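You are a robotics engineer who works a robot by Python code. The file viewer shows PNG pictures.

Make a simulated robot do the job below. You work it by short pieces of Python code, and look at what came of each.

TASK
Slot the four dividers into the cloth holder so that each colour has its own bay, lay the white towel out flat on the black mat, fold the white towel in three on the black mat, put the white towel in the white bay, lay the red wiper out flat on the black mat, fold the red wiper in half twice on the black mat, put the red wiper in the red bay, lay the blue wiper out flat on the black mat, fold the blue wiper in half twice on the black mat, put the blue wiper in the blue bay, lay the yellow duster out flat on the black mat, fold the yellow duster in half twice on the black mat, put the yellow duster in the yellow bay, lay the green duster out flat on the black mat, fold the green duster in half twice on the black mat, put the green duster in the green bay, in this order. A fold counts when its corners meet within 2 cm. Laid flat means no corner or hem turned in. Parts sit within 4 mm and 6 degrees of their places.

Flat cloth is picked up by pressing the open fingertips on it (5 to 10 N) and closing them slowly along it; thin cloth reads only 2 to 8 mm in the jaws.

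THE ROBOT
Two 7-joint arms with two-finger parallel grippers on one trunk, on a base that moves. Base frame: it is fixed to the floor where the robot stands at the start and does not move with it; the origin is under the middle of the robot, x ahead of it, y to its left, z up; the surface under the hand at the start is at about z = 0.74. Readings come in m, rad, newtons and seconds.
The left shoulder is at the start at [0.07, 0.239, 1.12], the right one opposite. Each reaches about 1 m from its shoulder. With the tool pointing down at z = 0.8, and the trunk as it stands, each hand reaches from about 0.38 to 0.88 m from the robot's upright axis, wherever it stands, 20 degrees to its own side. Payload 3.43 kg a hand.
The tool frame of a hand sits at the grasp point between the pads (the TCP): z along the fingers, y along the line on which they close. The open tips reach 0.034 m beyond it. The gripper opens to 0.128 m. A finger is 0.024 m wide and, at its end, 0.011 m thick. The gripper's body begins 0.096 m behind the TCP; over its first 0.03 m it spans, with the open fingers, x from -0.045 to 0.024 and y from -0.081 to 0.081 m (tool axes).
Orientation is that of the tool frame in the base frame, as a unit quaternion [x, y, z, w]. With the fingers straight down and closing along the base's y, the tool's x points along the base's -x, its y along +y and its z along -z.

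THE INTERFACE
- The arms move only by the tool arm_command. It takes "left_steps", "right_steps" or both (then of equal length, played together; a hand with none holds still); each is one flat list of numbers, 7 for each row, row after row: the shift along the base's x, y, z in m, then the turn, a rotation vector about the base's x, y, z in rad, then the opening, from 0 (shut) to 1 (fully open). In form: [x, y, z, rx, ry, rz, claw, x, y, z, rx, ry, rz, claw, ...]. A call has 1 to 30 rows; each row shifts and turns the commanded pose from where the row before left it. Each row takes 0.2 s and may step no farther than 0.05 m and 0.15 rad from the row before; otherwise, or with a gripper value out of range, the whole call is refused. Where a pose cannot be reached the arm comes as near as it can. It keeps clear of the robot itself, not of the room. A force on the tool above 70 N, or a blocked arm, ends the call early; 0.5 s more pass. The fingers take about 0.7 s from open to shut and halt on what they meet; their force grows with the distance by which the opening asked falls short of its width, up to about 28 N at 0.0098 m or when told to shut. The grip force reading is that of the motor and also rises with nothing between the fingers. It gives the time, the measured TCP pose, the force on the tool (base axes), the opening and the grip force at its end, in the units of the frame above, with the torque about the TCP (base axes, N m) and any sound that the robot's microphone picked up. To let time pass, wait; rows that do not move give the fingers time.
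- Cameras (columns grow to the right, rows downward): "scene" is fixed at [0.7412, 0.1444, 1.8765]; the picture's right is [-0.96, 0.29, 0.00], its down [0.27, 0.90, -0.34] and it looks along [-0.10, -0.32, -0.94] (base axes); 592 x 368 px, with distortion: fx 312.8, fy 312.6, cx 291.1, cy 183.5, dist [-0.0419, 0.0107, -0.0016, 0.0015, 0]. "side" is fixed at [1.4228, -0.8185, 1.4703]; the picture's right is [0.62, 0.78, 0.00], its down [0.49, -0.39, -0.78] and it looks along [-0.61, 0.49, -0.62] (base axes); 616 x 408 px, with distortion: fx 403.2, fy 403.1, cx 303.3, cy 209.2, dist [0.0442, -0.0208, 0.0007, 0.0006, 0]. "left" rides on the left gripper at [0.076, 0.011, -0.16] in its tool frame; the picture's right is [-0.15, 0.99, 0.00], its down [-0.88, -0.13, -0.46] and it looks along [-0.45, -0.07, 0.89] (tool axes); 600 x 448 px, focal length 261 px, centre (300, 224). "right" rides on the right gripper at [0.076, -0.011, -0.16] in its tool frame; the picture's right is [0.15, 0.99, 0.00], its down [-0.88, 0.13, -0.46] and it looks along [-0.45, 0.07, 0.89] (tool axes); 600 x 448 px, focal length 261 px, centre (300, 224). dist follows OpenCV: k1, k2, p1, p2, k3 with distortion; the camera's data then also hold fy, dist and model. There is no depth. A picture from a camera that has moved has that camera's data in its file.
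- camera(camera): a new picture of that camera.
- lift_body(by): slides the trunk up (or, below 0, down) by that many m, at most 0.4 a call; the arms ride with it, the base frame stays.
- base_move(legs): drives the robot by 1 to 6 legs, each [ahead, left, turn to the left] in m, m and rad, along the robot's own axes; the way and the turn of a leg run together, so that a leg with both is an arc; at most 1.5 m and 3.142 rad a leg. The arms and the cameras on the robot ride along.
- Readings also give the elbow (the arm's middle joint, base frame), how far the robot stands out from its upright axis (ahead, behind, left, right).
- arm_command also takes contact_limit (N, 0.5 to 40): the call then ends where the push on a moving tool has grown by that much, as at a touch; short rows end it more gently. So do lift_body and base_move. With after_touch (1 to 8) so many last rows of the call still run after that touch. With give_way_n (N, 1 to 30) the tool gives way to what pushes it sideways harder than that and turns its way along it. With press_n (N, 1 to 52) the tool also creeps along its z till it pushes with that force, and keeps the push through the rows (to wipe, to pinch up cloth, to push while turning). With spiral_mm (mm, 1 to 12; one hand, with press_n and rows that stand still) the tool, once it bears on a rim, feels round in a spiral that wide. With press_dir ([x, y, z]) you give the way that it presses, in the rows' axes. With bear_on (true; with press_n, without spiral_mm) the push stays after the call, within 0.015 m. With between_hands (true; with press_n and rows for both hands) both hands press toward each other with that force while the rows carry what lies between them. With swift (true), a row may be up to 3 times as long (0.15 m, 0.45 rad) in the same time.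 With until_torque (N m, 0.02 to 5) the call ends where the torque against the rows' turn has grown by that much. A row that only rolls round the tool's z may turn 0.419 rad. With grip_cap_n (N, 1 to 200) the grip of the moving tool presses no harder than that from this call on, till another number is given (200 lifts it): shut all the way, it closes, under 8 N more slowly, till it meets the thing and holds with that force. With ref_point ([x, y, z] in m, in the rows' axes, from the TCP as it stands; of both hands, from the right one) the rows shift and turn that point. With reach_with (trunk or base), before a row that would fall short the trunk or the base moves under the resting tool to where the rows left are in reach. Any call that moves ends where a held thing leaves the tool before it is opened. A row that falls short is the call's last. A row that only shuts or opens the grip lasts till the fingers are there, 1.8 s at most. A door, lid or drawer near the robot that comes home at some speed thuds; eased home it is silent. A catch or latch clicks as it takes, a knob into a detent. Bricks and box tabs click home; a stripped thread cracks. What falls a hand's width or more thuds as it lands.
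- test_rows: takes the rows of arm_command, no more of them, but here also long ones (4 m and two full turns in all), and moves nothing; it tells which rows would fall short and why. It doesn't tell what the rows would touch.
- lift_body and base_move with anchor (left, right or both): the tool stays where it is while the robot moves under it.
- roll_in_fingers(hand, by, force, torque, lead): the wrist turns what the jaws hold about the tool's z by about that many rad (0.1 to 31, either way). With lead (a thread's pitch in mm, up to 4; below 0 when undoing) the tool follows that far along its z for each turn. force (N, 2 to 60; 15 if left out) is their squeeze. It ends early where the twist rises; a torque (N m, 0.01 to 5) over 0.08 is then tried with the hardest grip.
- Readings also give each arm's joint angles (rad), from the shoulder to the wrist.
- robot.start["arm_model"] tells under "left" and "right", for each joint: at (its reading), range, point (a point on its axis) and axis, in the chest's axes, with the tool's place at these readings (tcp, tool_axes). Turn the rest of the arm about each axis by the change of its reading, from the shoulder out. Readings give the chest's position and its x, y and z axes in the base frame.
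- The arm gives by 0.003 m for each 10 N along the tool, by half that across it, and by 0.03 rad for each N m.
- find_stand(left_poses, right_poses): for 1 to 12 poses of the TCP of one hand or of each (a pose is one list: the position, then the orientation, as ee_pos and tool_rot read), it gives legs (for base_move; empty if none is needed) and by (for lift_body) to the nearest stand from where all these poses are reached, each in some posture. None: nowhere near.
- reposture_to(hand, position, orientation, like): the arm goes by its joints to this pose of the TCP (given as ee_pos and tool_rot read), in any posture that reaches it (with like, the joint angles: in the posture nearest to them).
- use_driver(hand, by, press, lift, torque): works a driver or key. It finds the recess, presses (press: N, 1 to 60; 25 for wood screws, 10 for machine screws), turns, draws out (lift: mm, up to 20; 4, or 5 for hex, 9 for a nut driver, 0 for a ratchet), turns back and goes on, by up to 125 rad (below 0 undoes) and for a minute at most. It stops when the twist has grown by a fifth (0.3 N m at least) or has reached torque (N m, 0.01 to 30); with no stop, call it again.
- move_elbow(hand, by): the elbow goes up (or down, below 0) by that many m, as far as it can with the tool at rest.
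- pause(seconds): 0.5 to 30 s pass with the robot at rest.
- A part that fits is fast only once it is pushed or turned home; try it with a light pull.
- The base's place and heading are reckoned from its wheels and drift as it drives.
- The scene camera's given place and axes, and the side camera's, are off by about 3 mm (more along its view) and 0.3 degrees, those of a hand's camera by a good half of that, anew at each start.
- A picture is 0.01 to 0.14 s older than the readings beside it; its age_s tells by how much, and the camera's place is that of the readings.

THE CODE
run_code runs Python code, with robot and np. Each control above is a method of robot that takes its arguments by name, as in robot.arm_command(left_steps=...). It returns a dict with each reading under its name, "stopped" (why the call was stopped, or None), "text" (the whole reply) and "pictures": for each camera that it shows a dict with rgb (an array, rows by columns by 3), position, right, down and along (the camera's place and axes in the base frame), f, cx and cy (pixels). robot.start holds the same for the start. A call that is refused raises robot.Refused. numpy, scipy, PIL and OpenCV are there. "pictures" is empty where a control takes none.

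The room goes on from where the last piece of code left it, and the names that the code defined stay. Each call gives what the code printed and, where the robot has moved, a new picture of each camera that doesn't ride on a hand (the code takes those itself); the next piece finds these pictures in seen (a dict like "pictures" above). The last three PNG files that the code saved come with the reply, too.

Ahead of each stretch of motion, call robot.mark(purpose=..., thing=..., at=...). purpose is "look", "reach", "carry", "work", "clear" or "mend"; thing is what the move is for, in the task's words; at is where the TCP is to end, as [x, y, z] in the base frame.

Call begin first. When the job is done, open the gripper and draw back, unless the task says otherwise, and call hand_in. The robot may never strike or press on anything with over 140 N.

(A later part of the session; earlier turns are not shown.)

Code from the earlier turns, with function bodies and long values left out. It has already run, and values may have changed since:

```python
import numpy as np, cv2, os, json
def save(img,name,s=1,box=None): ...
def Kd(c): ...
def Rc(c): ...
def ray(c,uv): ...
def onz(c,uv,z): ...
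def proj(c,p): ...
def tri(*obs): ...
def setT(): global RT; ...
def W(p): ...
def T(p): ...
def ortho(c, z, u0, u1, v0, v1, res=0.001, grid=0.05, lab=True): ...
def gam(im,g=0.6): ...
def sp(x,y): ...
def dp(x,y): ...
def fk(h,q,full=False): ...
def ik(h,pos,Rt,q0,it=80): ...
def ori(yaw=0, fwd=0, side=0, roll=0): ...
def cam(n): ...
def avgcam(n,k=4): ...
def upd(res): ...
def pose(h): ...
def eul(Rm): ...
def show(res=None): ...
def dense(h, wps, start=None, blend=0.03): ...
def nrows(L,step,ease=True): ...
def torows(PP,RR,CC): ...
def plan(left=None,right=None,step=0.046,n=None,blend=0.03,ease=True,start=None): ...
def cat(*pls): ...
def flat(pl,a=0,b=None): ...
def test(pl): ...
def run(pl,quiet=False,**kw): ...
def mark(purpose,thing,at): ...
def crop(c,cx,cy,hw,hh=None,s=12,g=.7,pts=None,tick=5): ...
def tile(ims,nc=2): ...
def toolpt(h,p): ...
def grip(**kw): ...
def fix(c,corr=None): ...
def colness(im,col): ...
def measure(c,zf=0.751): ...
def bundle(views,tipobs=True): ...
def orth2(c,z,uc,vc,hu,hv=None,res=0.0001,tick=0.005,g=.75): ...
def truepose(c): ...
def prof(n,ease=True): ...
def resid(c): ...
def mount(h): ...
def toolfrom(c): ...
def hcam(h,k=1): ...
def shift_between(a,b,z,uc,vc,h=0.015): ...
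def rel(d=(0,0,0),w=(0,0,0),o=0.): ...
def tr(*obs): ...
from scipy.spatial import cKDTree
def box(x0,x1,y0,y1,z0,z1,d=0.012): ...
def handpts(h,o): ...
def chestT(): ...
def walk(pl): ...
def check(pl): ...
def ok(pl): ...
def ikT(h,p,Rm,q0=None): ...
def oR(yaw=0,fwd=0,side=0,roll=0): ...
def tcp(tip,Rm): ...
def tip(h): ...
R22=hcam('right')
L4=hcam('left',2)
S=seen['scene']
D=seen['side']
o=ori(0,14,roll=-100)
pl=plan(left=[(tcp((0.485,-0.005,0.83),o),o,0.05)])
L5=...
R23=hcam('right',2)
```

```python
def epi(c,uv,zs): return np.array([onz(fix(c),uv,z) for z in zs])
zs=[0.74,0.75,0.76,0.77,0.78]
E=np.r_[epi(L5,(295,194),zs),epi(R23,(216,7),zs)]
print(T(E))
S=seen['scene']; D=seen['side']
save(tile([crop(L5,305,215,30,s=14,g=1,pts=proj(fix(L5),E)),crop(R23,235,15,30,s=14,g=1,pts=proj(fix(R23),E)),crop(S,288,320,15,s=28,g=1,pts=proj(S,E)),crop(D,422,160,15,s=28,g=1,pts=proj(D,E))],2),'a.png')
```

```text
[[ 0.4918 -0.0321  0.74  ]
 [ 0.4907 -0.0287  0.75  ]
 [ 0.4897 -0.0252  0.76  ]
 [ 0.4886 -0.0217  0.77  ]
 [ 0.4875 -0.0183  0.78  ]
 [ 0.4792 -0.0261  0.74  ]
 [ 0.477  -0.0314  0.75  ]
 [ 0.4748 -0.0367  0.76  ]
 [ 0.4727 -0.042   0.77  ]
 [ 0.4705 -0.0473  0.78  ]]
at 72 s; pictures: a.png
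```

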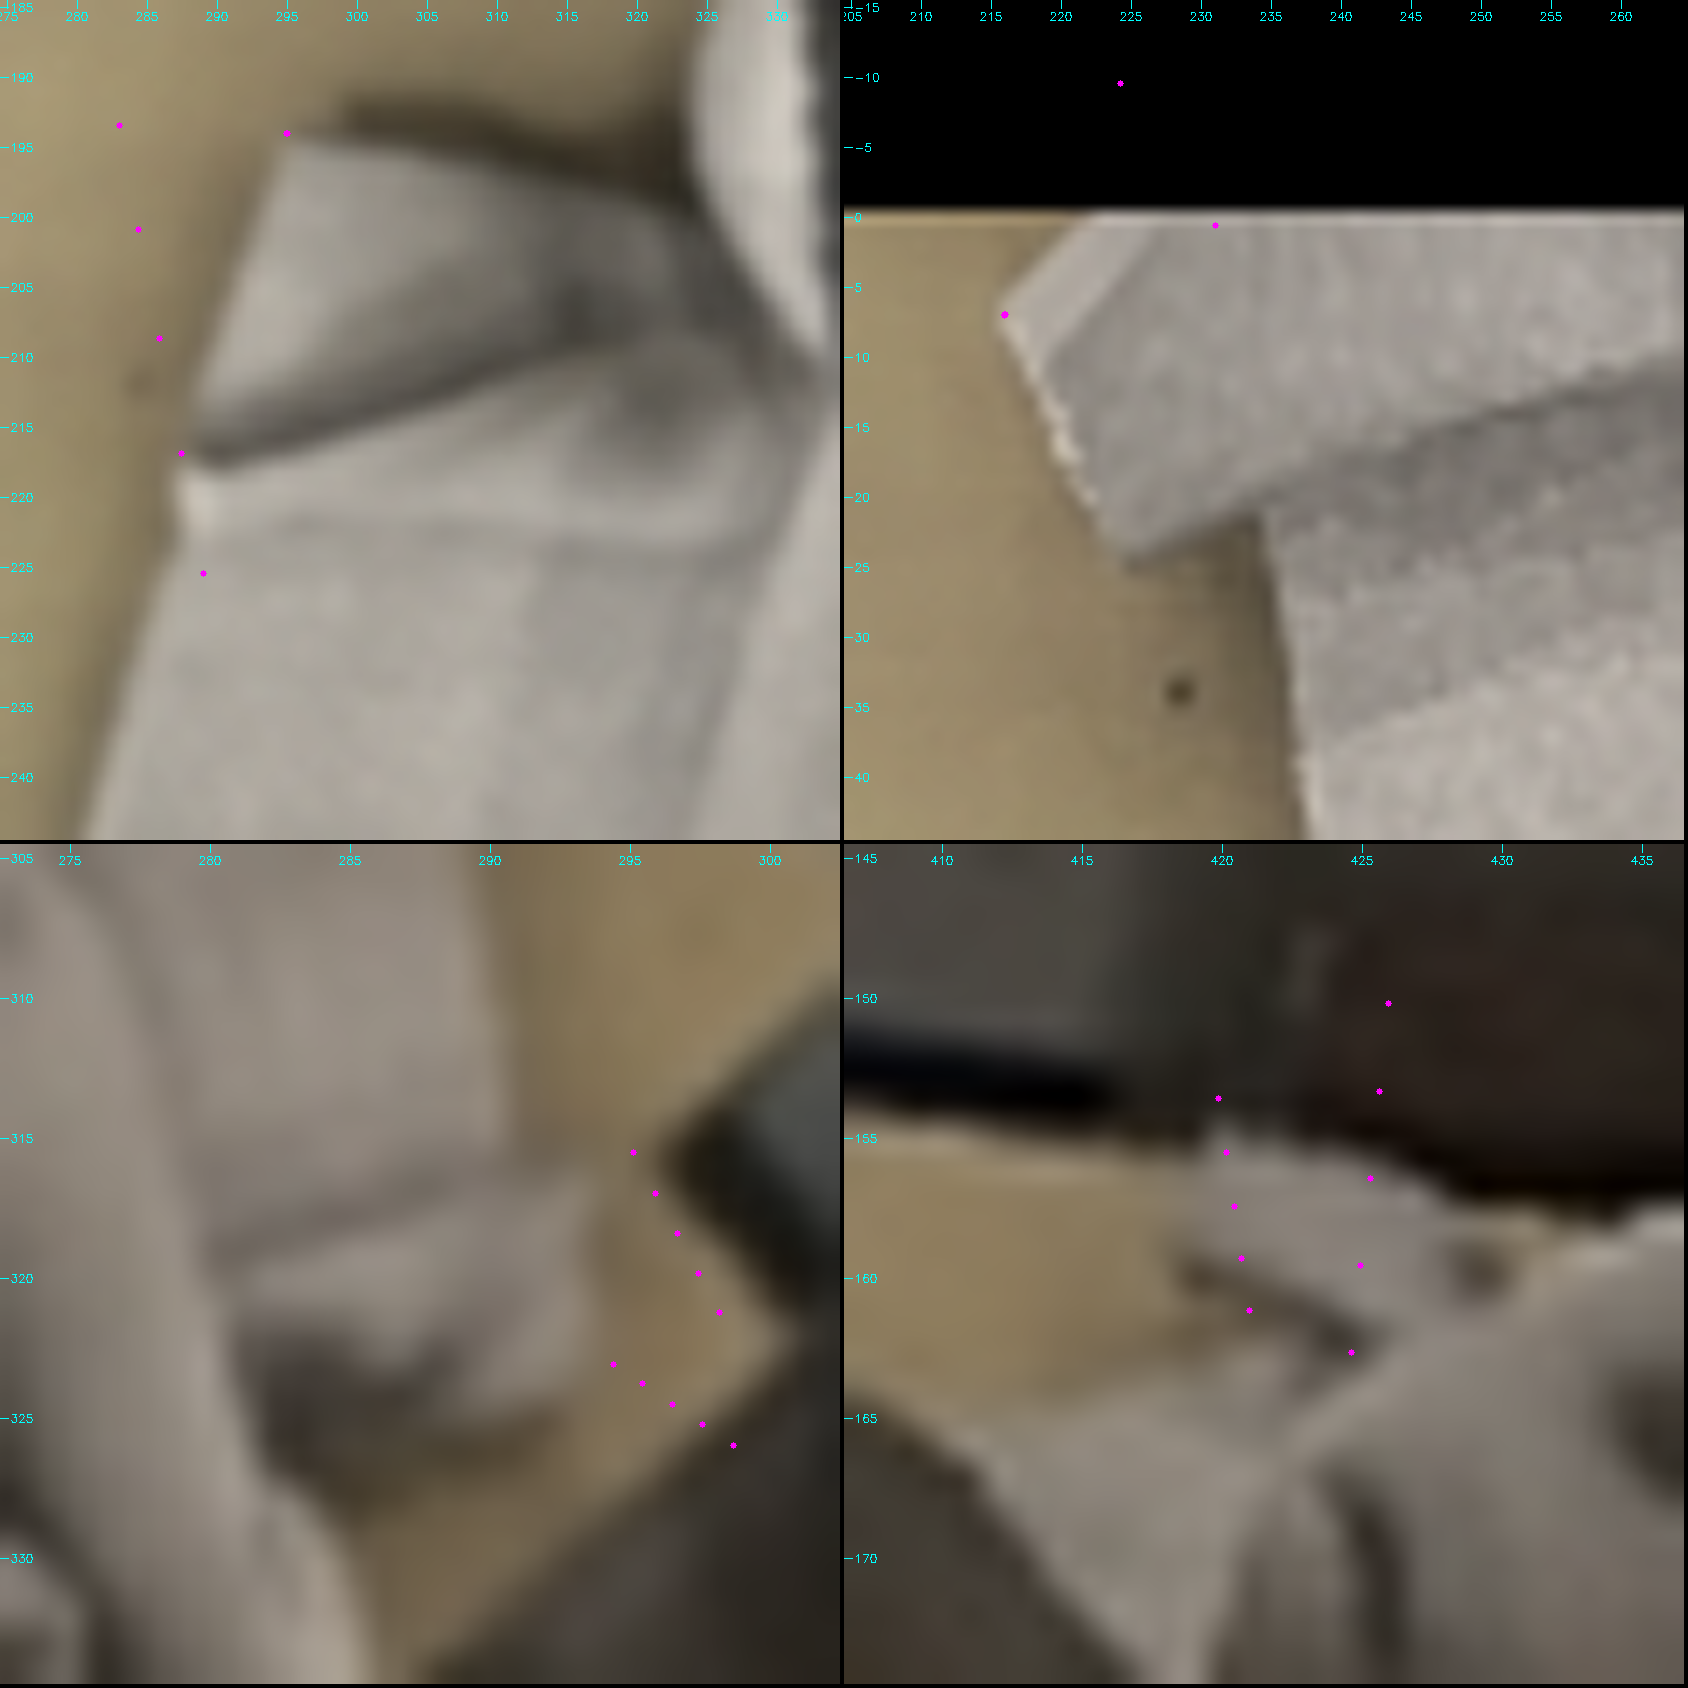

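```python
o=oR(0,12,-14)
pl=plan(left=[(tcp((0.482,-0.035,0.795),o),o,0.04),(tcp((0.485,-0.043,0.756),o),o,0.04)],step=0.044,blend=0.02)
if ok(pl):
    run(pl)
    L6=hcam('left',2); R24=hcam('right'); save(L6['rgb'],'l.png',2); save(R24['rgb'],'r.png',2); print(tip('left'))
```

```text
hands apart (0.04, 8) max u {'left': 0.546, 'right': 0.459} body z {'left': 0.85, 'right': 0.906} finger z {'left': 0.745, 'right': 0.789}
rows 14 | every row is in reach
t 75.0 stopped None
left [ 0.4782 -0.0344  0.7885] ZYX [-179.96   11.7    14.12] F [-0.7 -0.5 -0.4] M [-0.01  0.01  0.  ] open 0.041 gf 0.1 q [ 1.38  0.52 -1.48  1.16  1.5  -1.18 -2.55]
right [ 0.4046 -0.1894  0.8252] ZYX [-144.78   15.36   -0.09] F [-0.7 -0.1  0.4] M [ 0.05  0.03 -0.05] open 0.0047 gf 5.7 q [ 1.36  0.2  -1.39  1.36 -1.94  1.42  0.54]
  >> left joints allow a turn about the tool's z of: [0.349, -5.585]
[ 0.4849 -0.0427  0.7562]
at 75 s; pictures: scene, side, l.png, r.png
```

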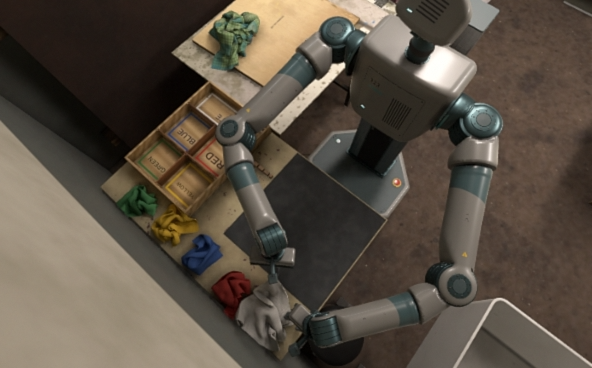

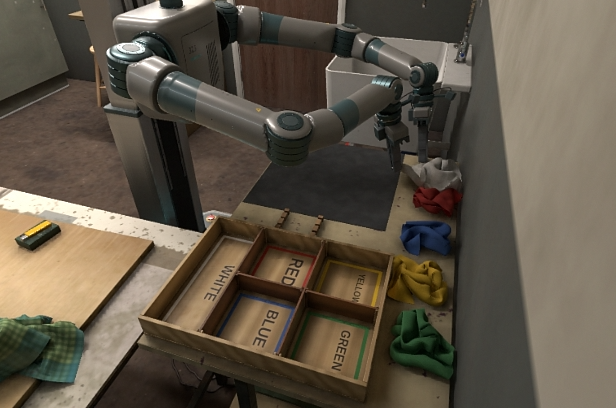

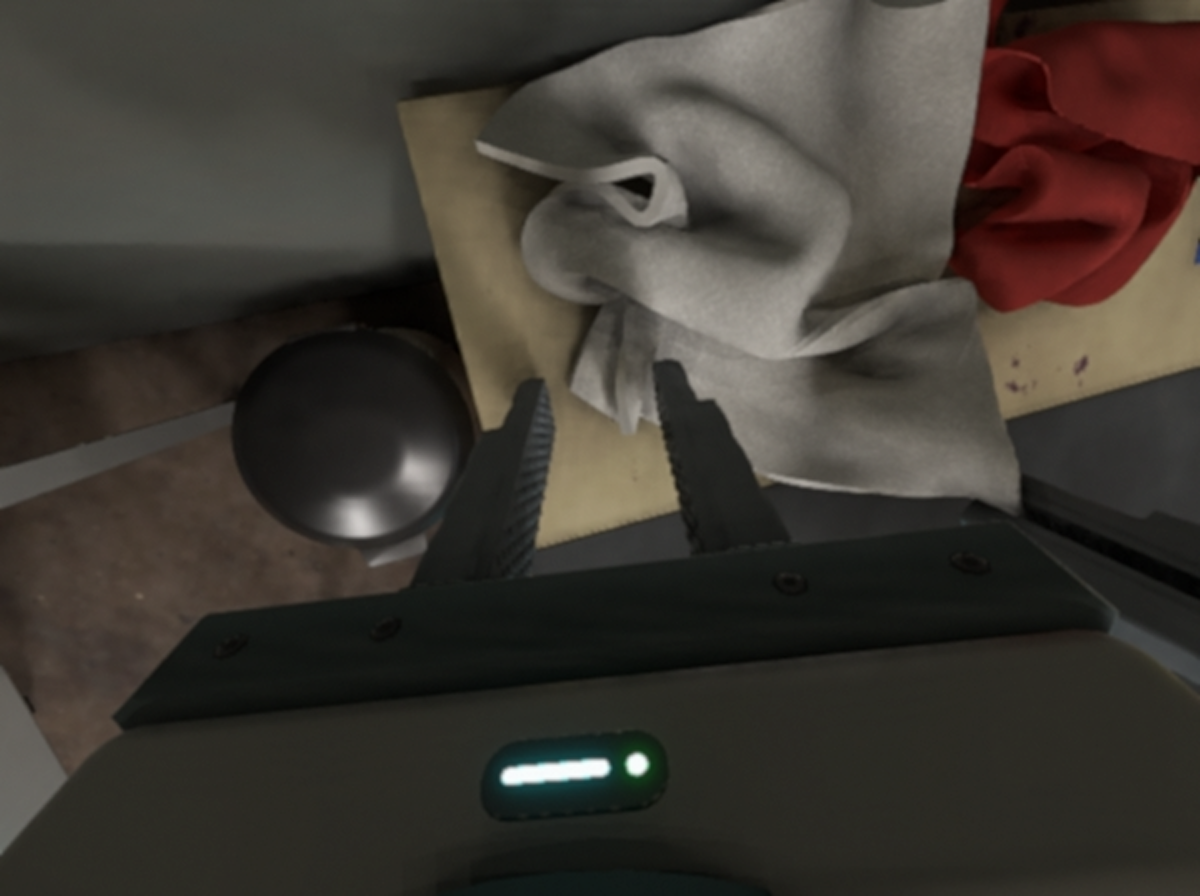

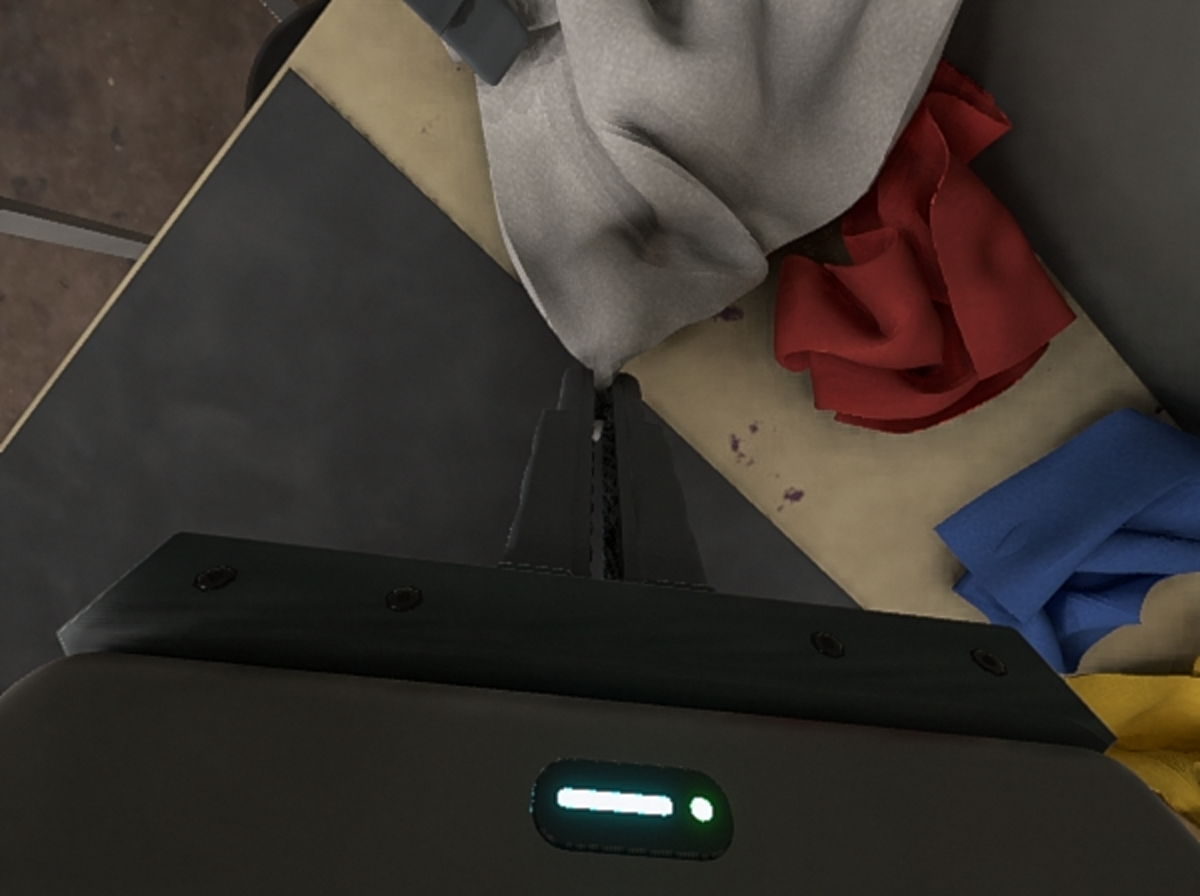

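```python
run({'left':[rel((0,-0.002,-0.001),o=0.028),rel((0,-0.001,0),o=0.014),rel(o=0.0),rel(o=0.0)]})
L7=hcam('left'); save(L7['rgb'],'l.png',2)
print(np.linalg.norm(tip('left')-tip('right')))
```

```text
t 76.5 stopped None
left [ 0.479  -0.0372  0.7871] ZYX [-179.95   11.66   14.23] F [ 0.  -1.2  0.8] M [0.01 0.02 0.01] open 0.0027 gf 27.9 q [ 1.38  0.51 -1.48  1.16  1.5  -1.18 -2.55]
right [ 0.4046 -0.1895  0.8254] ZYX [-144.88   15.37   -0.1 ] F [-0.6 -0.2 -0.4] M [-0.03  0.04  0.01] open 0.0047 gf 5.5 q [ 1.36  0.2  -1.39  1.36 -1.94  1.42  0.54]
  >> left joints allow a turn about the tool's z of: [0.349, -5.585]
0.16157009088095708
at 77 s; pictures: scene, side, l.png
```

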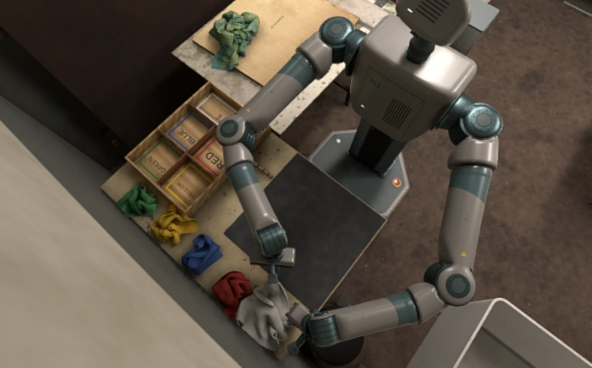

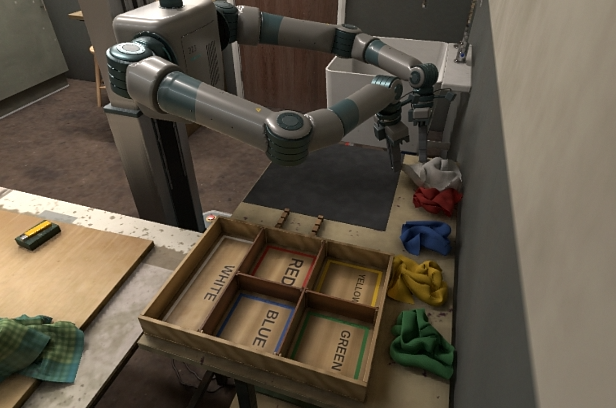

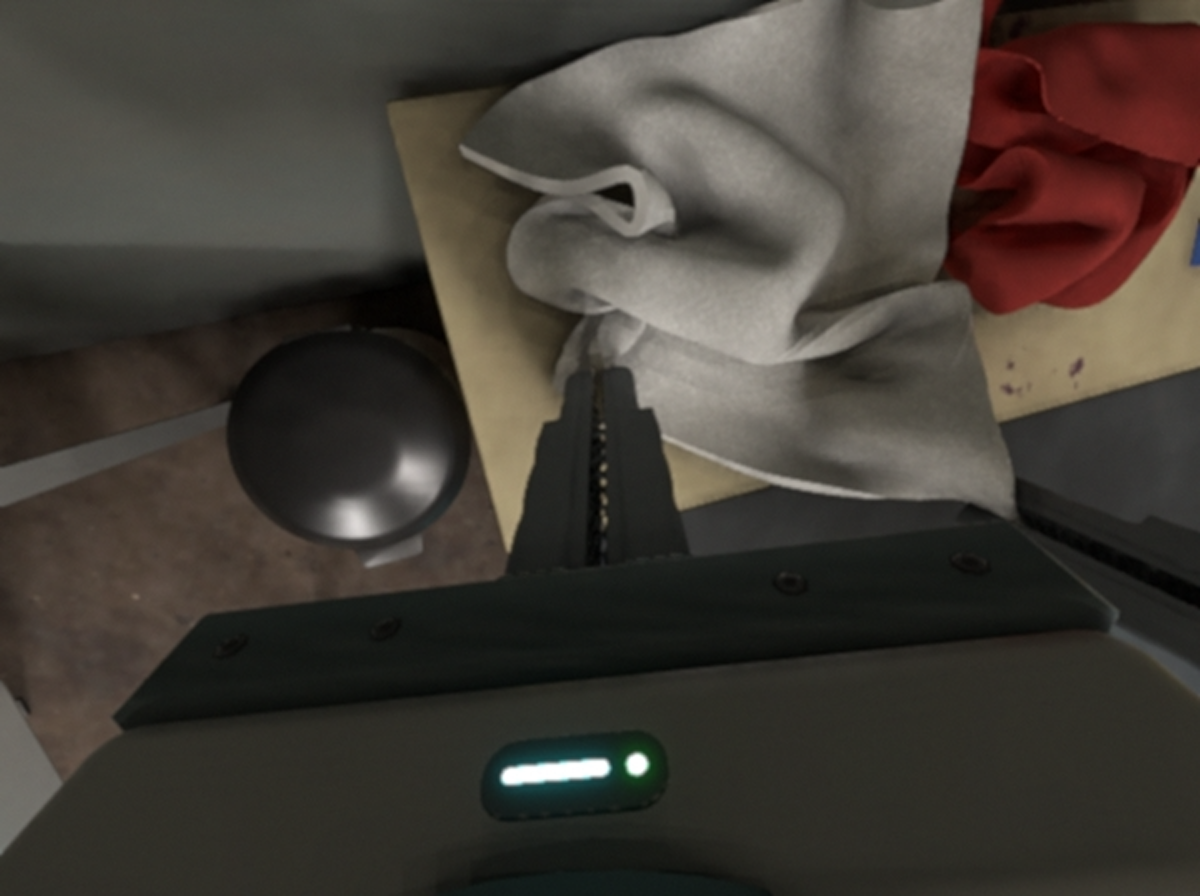

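```python
oL=oR(-5,25,-20); oRr=oR(20,25,15)
pl=plan(left=[(tcp((0.46,-0.05,0.87),oR(0,15,-16)),oR(0,15,-16)),(tcp((0.36,-0.11,1.05),oL),oL)],
        right=[(tcp((0.41,-0.225,0.88),oR(30,18,5)),oR(30,18,5)),(tcp((0.36,-0.31,1.05),oRr),oRr)],step=0.035,blend=0.06)
def seps(pl):
    w=walk(pl); return np.round([np.linalg.norm((a[0]+.034*a[1][:,2])-(b[0]+.034*b[1][:,2])) for a,b in zip(w['left'],w['right'])],3)
print(seps(pl))
if ok(pl):
    mark('work','white towel',(0.35,-0.21,1.08))
    run(pl)
    L8=hcam('left'); R25=hcam('right'); save(tile([L8['rgb'],R25['rgb']]),'a.png',1.5)
    S=cam('scene'); D=cam('side'); save(tile([crop(S,280,270,70,s=6,g=1,tick=10),crop(D,370,120,105,s=4,g=1,tick=20)]),'b.png')
```

```text
[0.162 0.164 0.169 0.175 0.182 0.186 0.188 0.19  0.192 0.194 0.197 0.199 0.2  ]
hands apart (0.057, 0) max u {'left': 0.548, 'right': 0.459} body z {'left': 0.849, 'right': 0.906} finger z {'left': 0.749, 'right': 0.789}
rows 12 | every row is in reach
t 80.4 stopped None
left [ 0.3484 -0.0967  1.0792] ZYX [175.18  25.25  19.75] F [ 0.6 -0.3 -0.9] M [0.01 0.   0.07] open 0.0027 gf 28.2 q [ 1.72  0.72 -1.32  1.82  1.58 -1.35 -2.17]
right [ 0.35   -0.3224  1.0778] ZYX [-160.3    25.44  -15.08] F [-0.4 -0.3  0. ] M [0.01 0.03 0.05] open 0.0047 gf 5.8 q [ 1.56  0.58 -1.07  1.76 -1.63  1.56  0.76]
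  >> left joints allow a turn about the tool's z of: [0.698, -5.061]
  >> right joints allow a turn about the tool's z of: [2.269, -3.665]
at 82 s; pictures: scene, side, a.png, b.png
```

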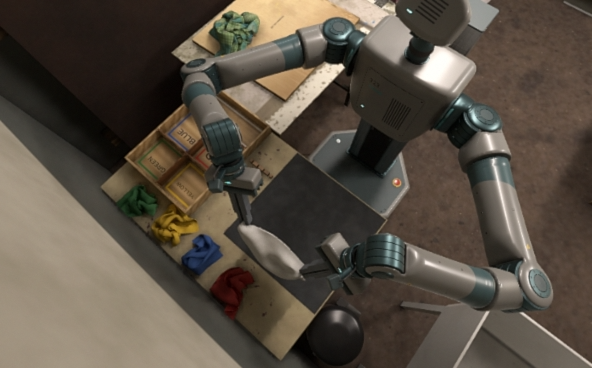

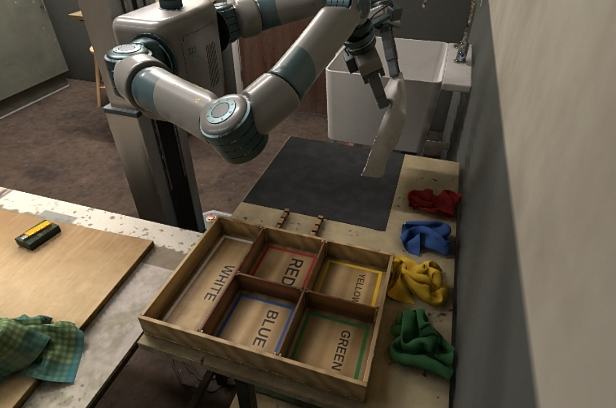

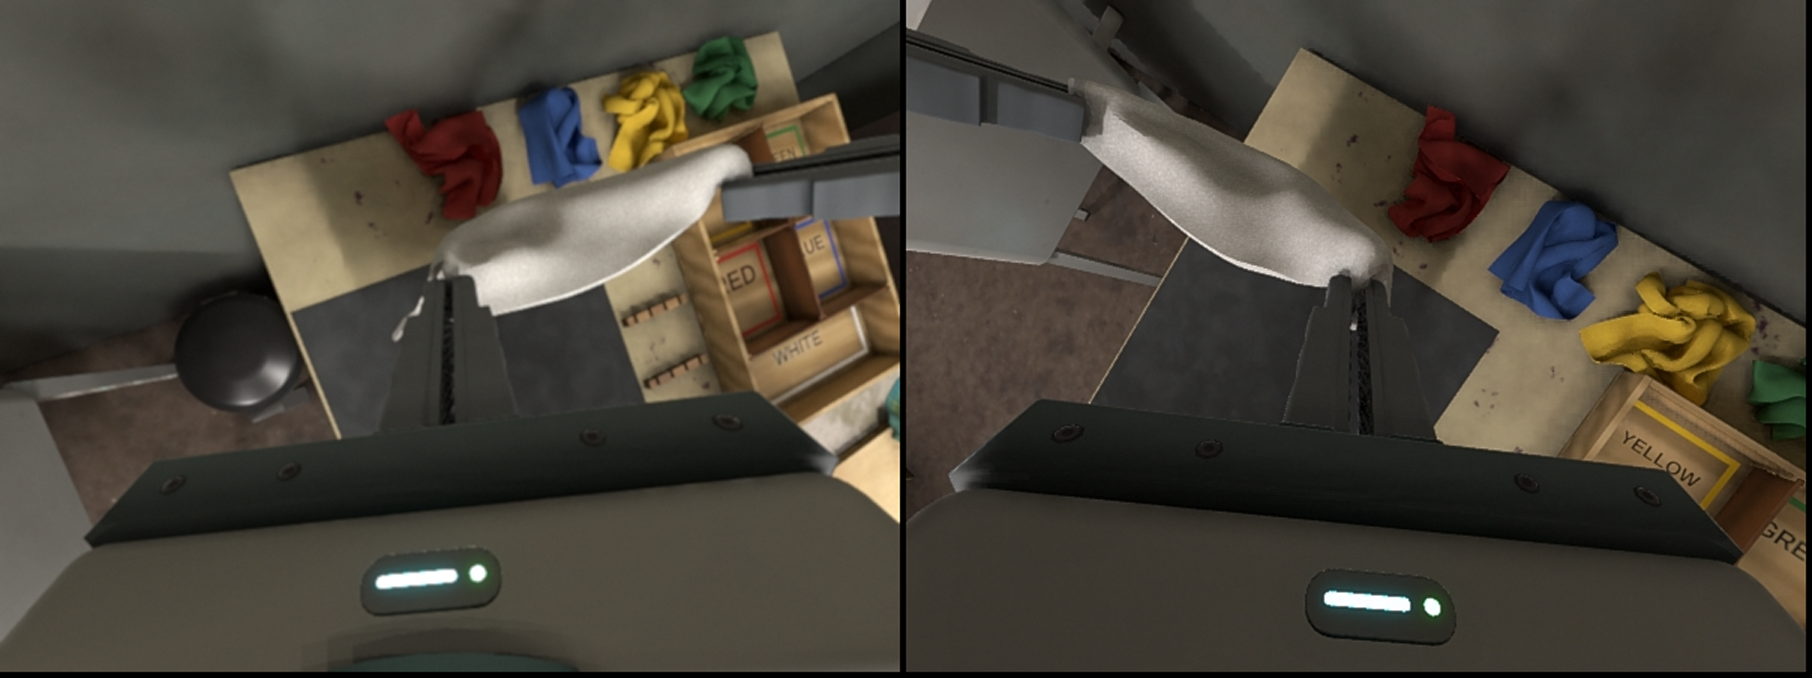

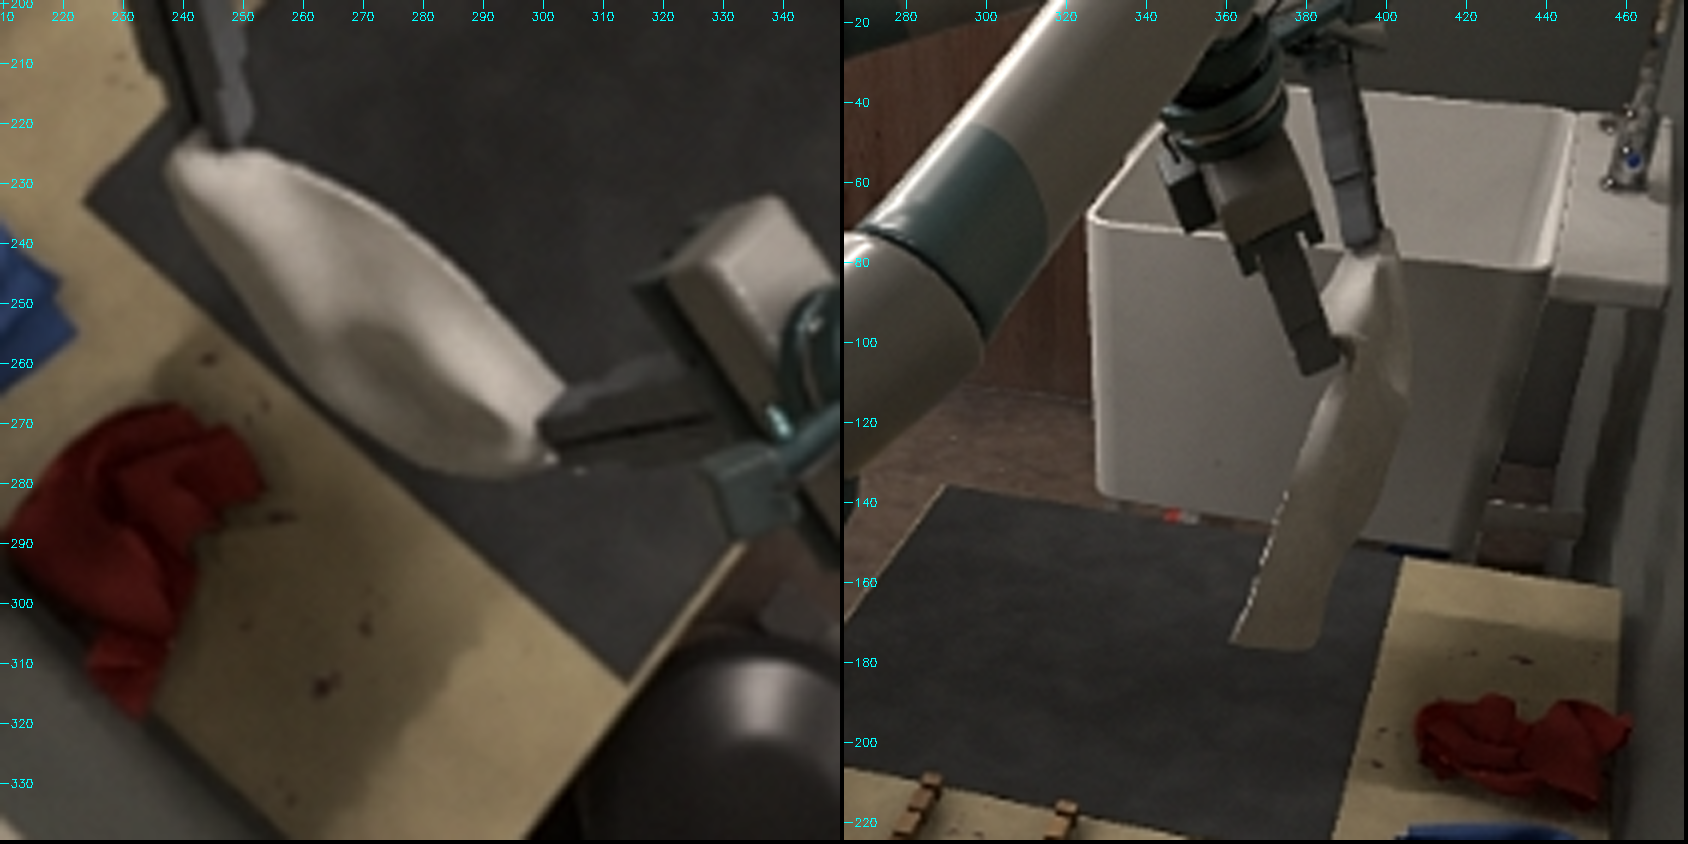

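```python
L8=hcam('left'); R25=hcam('right'); S=cam('scene'); D=cam('side')
save(tile([crop(L8,390,160,130,80,s=6,tick=10,g=1),crop(R25,210,130,130,80,s=6,tick=10,g=1)],1),'a.png')
print(tip('left'),tip('right'))
```

```text
[ 0.3611 -0.1093  1.0503] [ 0.3603 -0.3093  1.0482]
at 83 s; pictures: a.png
```

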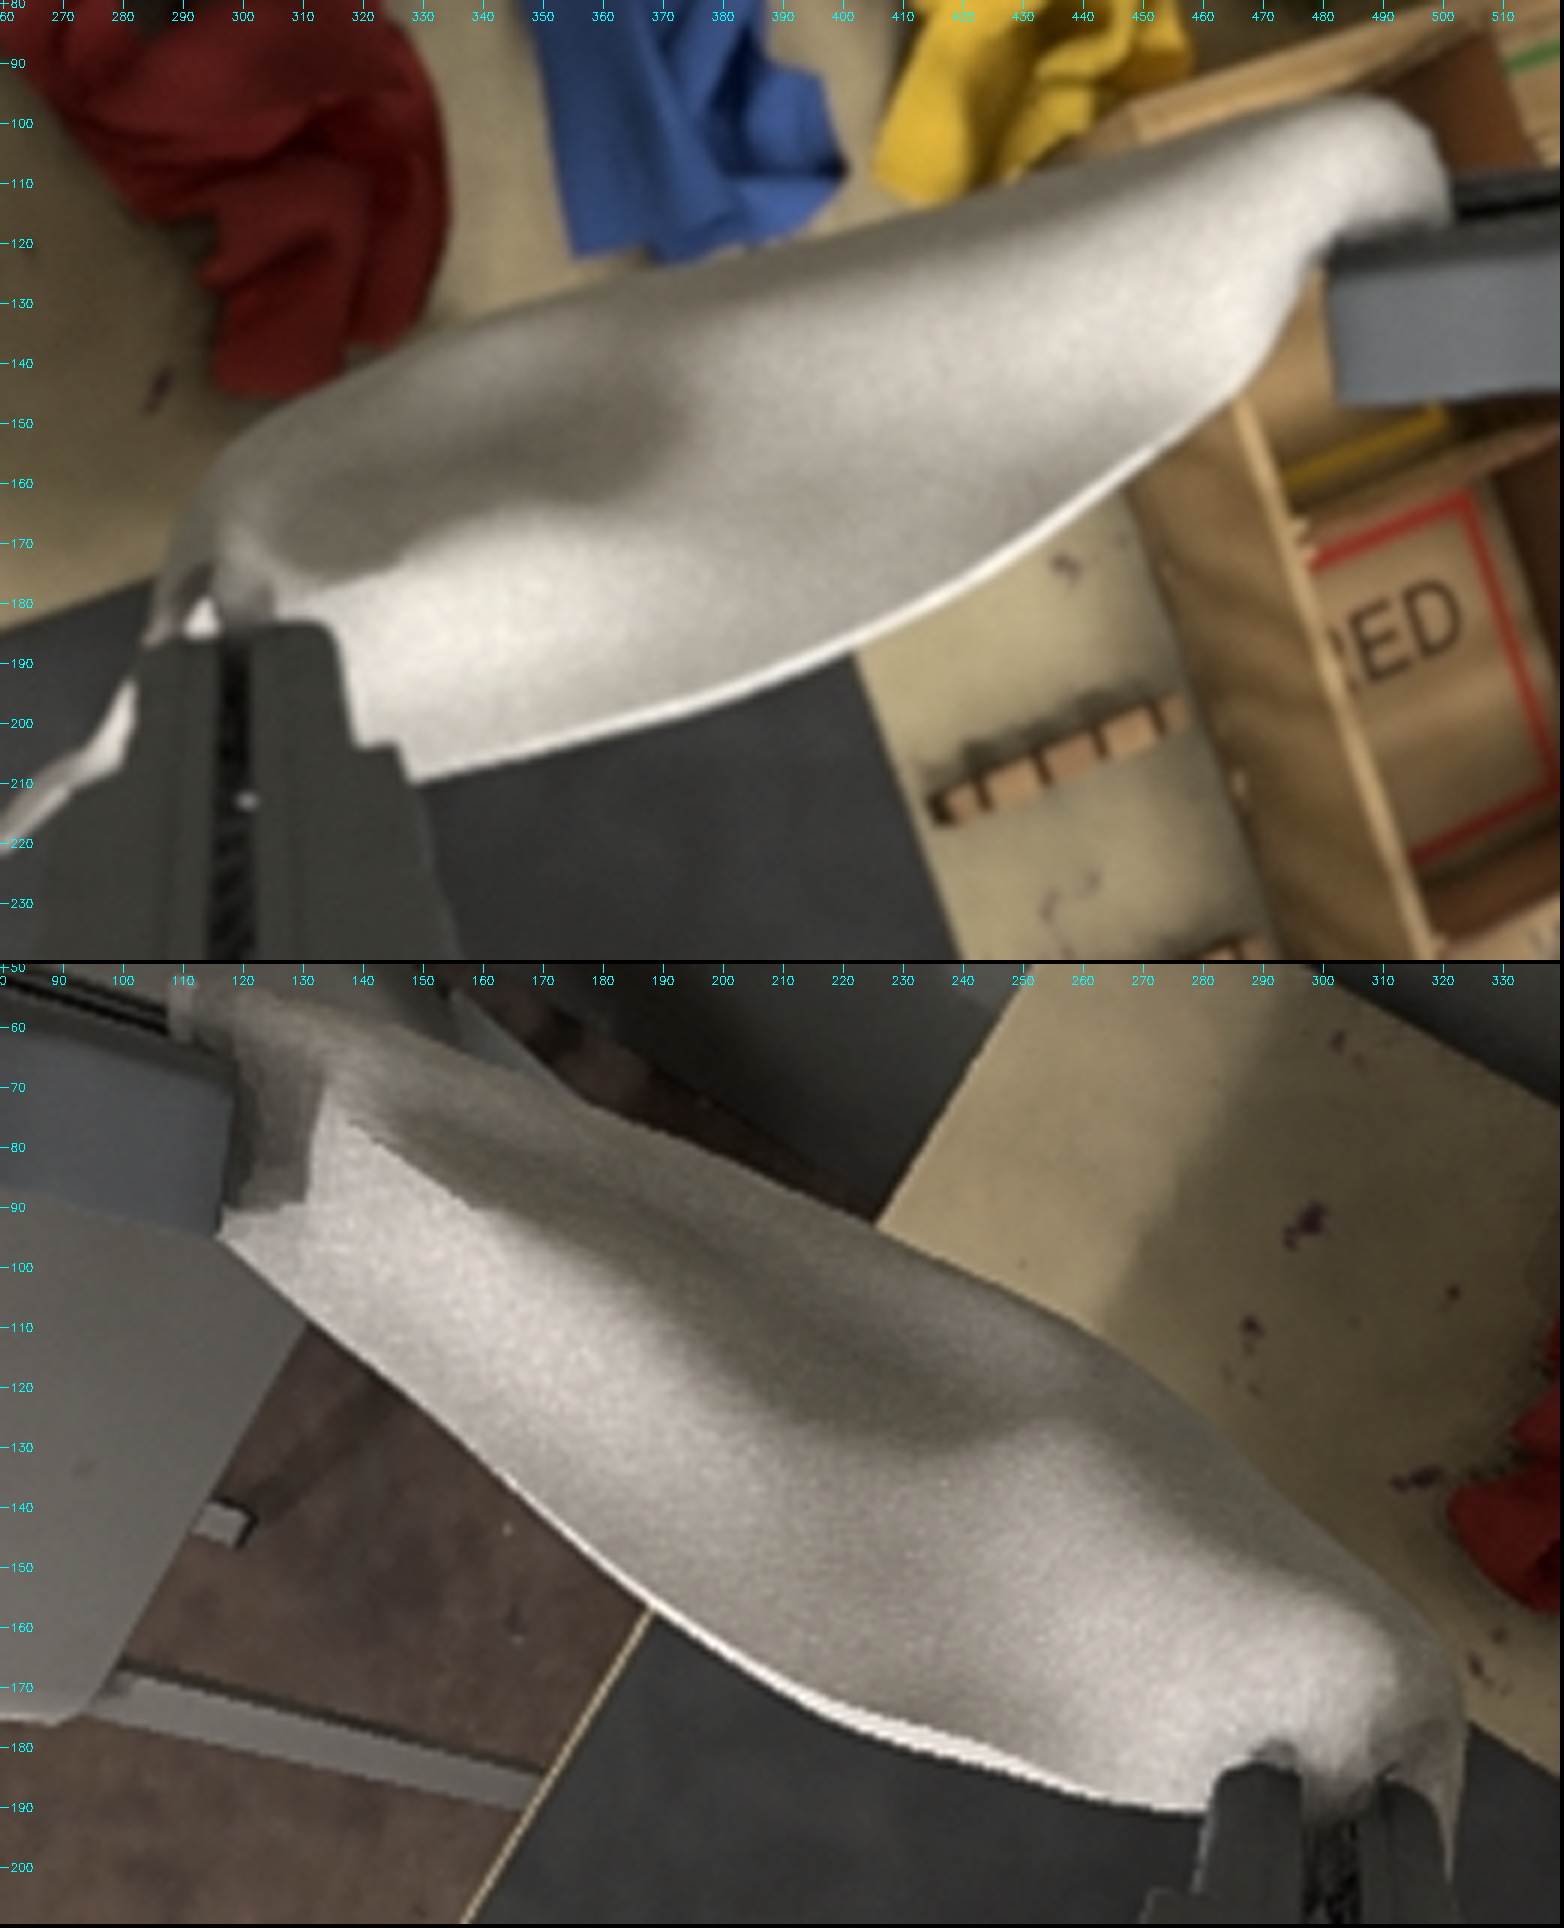

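```python
def curve3(c1,pts1,c2,poly2,zr):
    poly2=np.array(poly2,float); s=np.r_[0,np.cumsum(np.linalg.norm(np.diff(poly2,axis=0),axis=1))]; ss=np.linspace(0,s[-1],400)
    kd=cKDTree(np.c_[np.interp(ss,s,poly2[:,0]),np.interp(ss,s,poly2[:,1])]); out=[]
    for uv in pts1:
        zs=np.linspace(*zr,200); E=epi(c1,uv,zs); d=kd.query(proj(fix(c2),E))[0]; i=d.argmin(); out.append(T(E[i])); print(np.round(T(E[i]),3),round(d[i],1))
    return np.array(out)
E=curve3(R25,[(117,95),(140,116),(165,139),(190,158),(215,174),(250,184),(280,190)],S,[(248,224.5),(255,225),(265,230),(275,236),(285,244),(295,254),(303,263)],(0.97,1.08))
E2=curve3(L8,[(328,208),(355,202),(380,195),(402,186),(425,174),(448,158),(465,145)],S,[(248,224.5),(255,225),(265,230),(275,236),(285,244),(295,254),(303,263)],(0.97,1.08))
save(tile([crop(S,280,250,50,s=8,g=1,tick=10),crop(D,385,125,67,s=6,g=1,tick=10),crop(L8,280,200,50,s=8,g=1,tick=10)]),'b.png')
```

```text
[ 0.35  -0.139  1.067] 0.0
[ 0.346 -0.172  1.071] 0.0
[ 0.341 -0.192  1.06 ] 0.9
[ 0.336 -0.195  1.024] 1.5
[ 0.332 -0.201  0.979] 1.2
[ 0.348 -0.265  1.036] 0.0
[ 0.359 -0.293  1.045] 0.0
[ 0.343 -0.146  1.004] 0.0
[ 0.338 -0.183  0.99 ] 0.0
[ 0.333 -0.226  0.97 ] 0.6
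[ 0.336 -0.234  1.004] 1.0
[ 0.342 -0.227  1.05 ] 0.7
[ 0.348 -0.245  1.061] 0.1
[ 0.353 -0.275  1.053] 0.1
at 83 s; pictures: b.png
```

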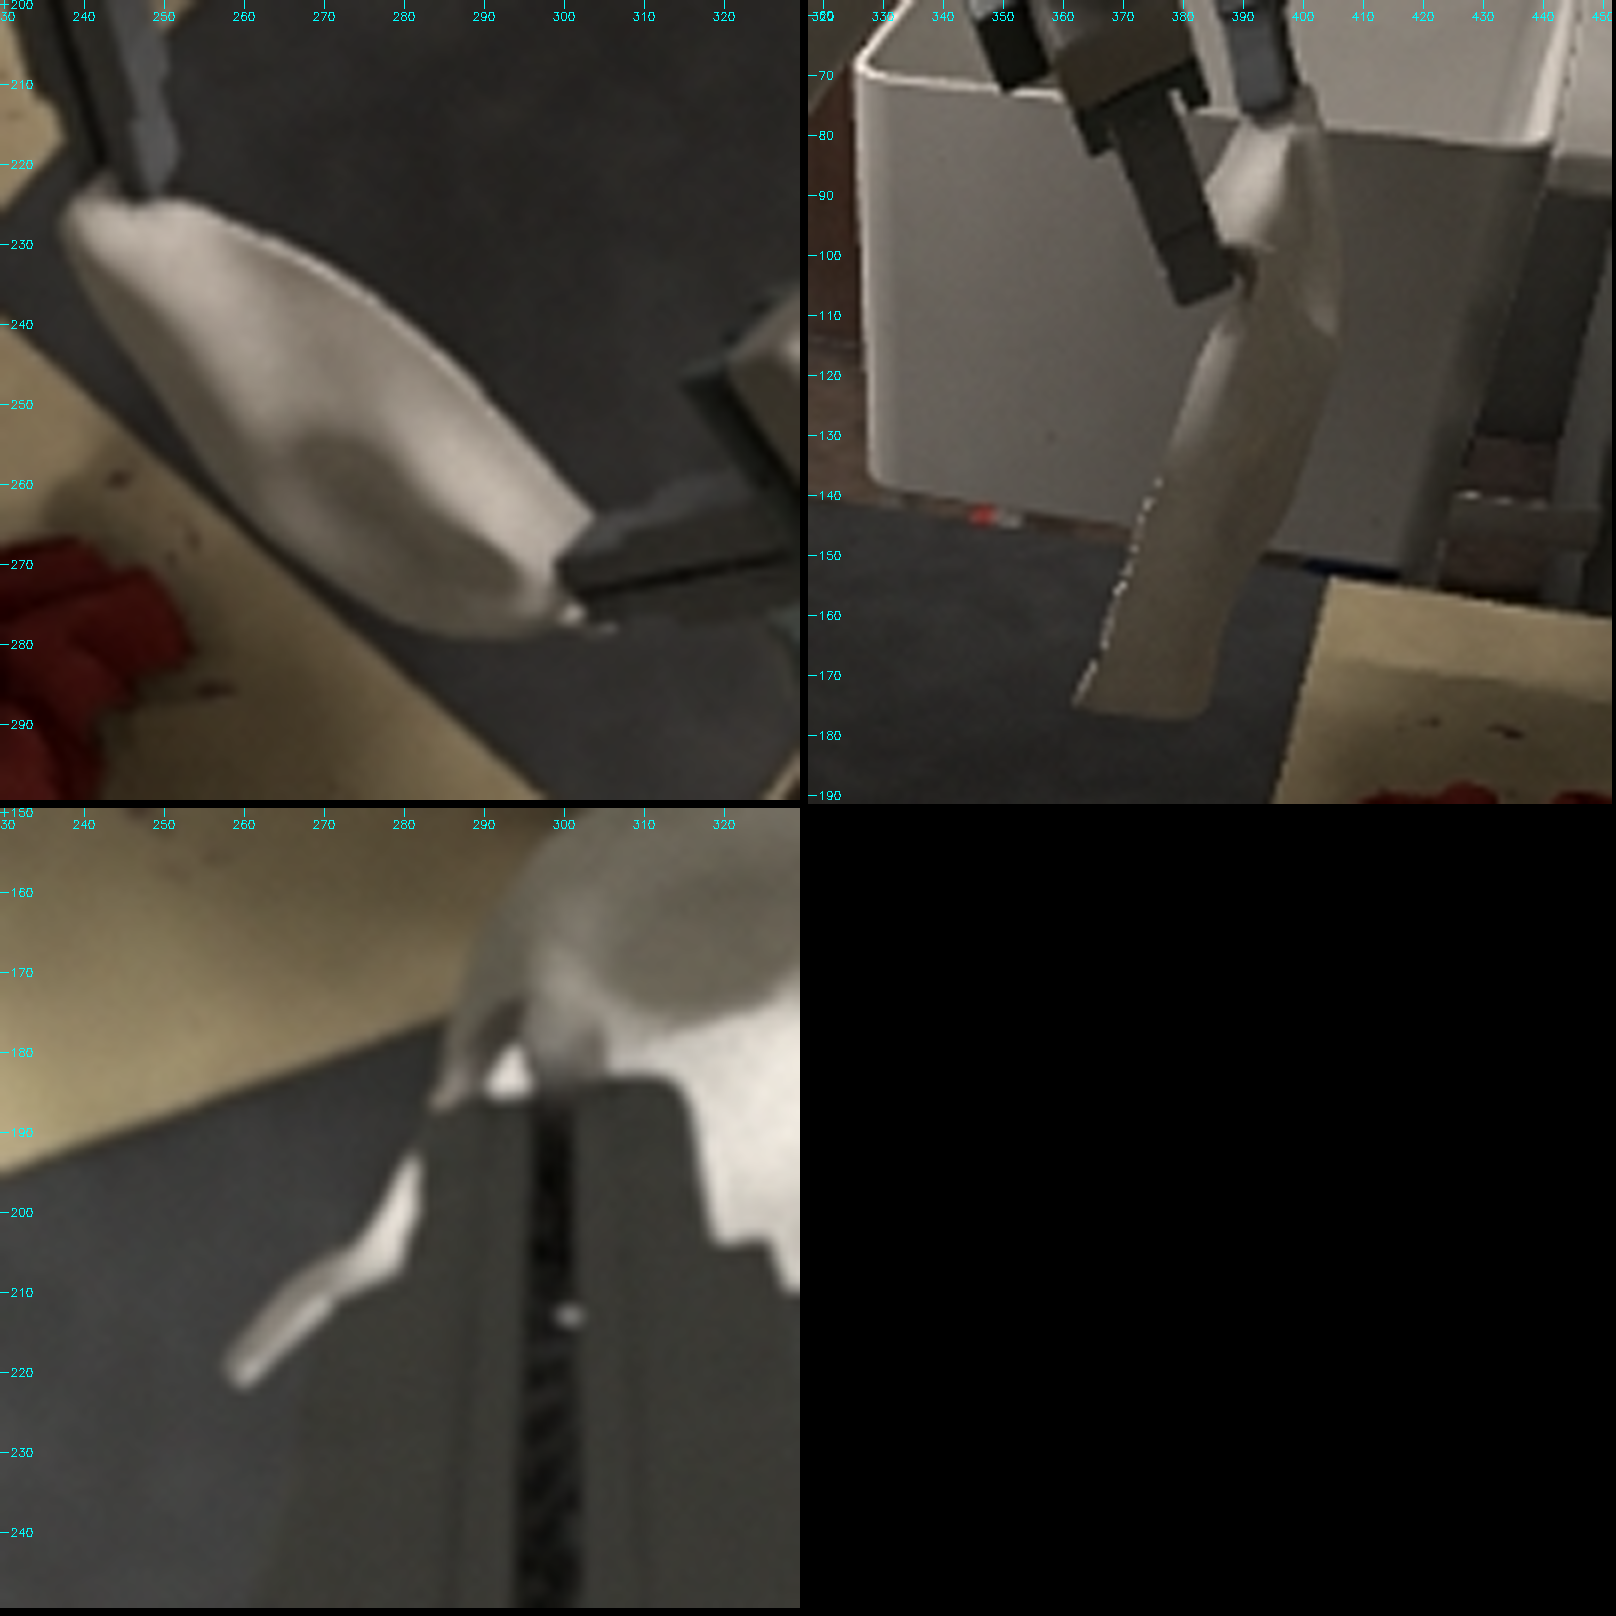

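```python
def onv(c,uv,v):
    c=fix(c); d=ray(c,uv)[0]@RT; o=T(c['position']); return o+d*(v-o[1])/d[1]
def onu(c,uv,u):
    c=fix(c); d=ray(c,uv)[0]@RT; o=T(c['position']); return o+d*(u-o[0])/d[0]
for v in (-0.30,-0.32,-0.34): print(onv(D,(362,175),v),onv(D,(383,177),v+0.02))
print(tr((L8,(259,221)),(S,(308,278))),T(S['position']),T(D['position']))
print(np.array([T(x) for x in epi(L8,(259,221),[0.76,0.78,0.8,0.82])]),np.array([T(x) for x in epi(S,(308,278),[0.76,0.78,0.8,0.82])]))
```

```text
[ 0.325  -0.3     0.8244] [ 0.383  -0.28    0.8169]
[ 0.3279 -0.32    0.8377] [ 0.3847 -0.3     0.83  ]
[ 0.3309 -0.34    0.8509] [ 0.3865 -0.32    0.8431]
(array([ 0.3564, -0.0908,  0.8561]), [0.49, 0.24]) [ 0.4305 -0.0977  1.8765] [ 0.4694 -1.2768  1.4703]
[[ 0.3562 -0.1004  0.76  ]
 [ 0.3561 -0.0985  0.78  ]
 [ 0.356  -0.0966  0.8   ]
 [ 0.3559 -0.0947  0.82  ]] [[ 0.35   -0.0896  0.76  ]
 [ 0.3515 -0.0898  0.78  ]
 [ 0.3529 -0.0899  0.8   ]
 [ 0.3543 -0.0901  0.82  ]]
at 83 s; pictures: none, as the robot has not moved
```

```python
oL=oR(-10,22,-28); oRr=oR(32,22,12)
pl=plan(left=[(tcp((0.35,-0.092,1.0),oL),oL)],right=[(tcp((0.35,-0.328,1.0),oRr),oRr)],n=10,ease=False)
print(seps(pl)); check(pl)
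run(pl,contact_limit=2.5)
print(tip('left'),tip('right'))
L9=hcam('left'); R26=hcam('right'); save(tile([L9['rgb'],R26['rgb']]),'a.png',1.5)
S=cam('scene'); D=cam('side'); save(tile([crop(S,280,250,70,s=6,g=1,tick=10),crop(D,370,130,105,s=4,g=1,tick=20)]),'b.png')
```

```text
[0.2   0.204 0.207 0.211 0.214 0.218 0.221 0.225 0.229 0.232 0.236]
hands apart (0.138, 0) max u {'left': 0.401, 'right': 0.4} body z {'left': 1.053, 'right': 1.085} finger z {'left': 0.989, 'right': 0.993}
t 85.6 stopped stopped in row 9 (left hand): the force on the tool changed by as much as was asked; the commanded pose now lies on the row's line, as far along as the tool got
left [ 0.3434 -0.082   1.0444] ZYX [171.4   22.8   26.36] F [ 0.1 -3.1 -0.6] M [-0.09  0.    0.05] open 0.0027 gf 28.1 q [ 1.61  0.78 -1.29  1.8   1.69 -1.27 -2.36]
right [ 0.3455 -0.3354  1.0464] ZYX [-150.78   23.    -12.91] F [ 0.5  3.1 -0.1] M [0.11 0.   0.07] open 0.0049 gf 5.9 q [ 1.52  0.6  -1.09  1.74 -1.59  1.57  0.58]
  >> left joints allow a turn about the tool's z of: [0.524, -5.411]
  >> right joints allow a turn about the tool's z of: [2.443, -3.491]
  >> stopped in row 9 (left hand): the force on the tool changed by as much as was asked; the commanded pose now lies on the row's line, as far along as the tool got
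[ 0.3528 -0.0987  1.0163] [ 0.3531 -0.3225  1.0159]
at 87 s; pictures: scene, side, a.png, b.png
```

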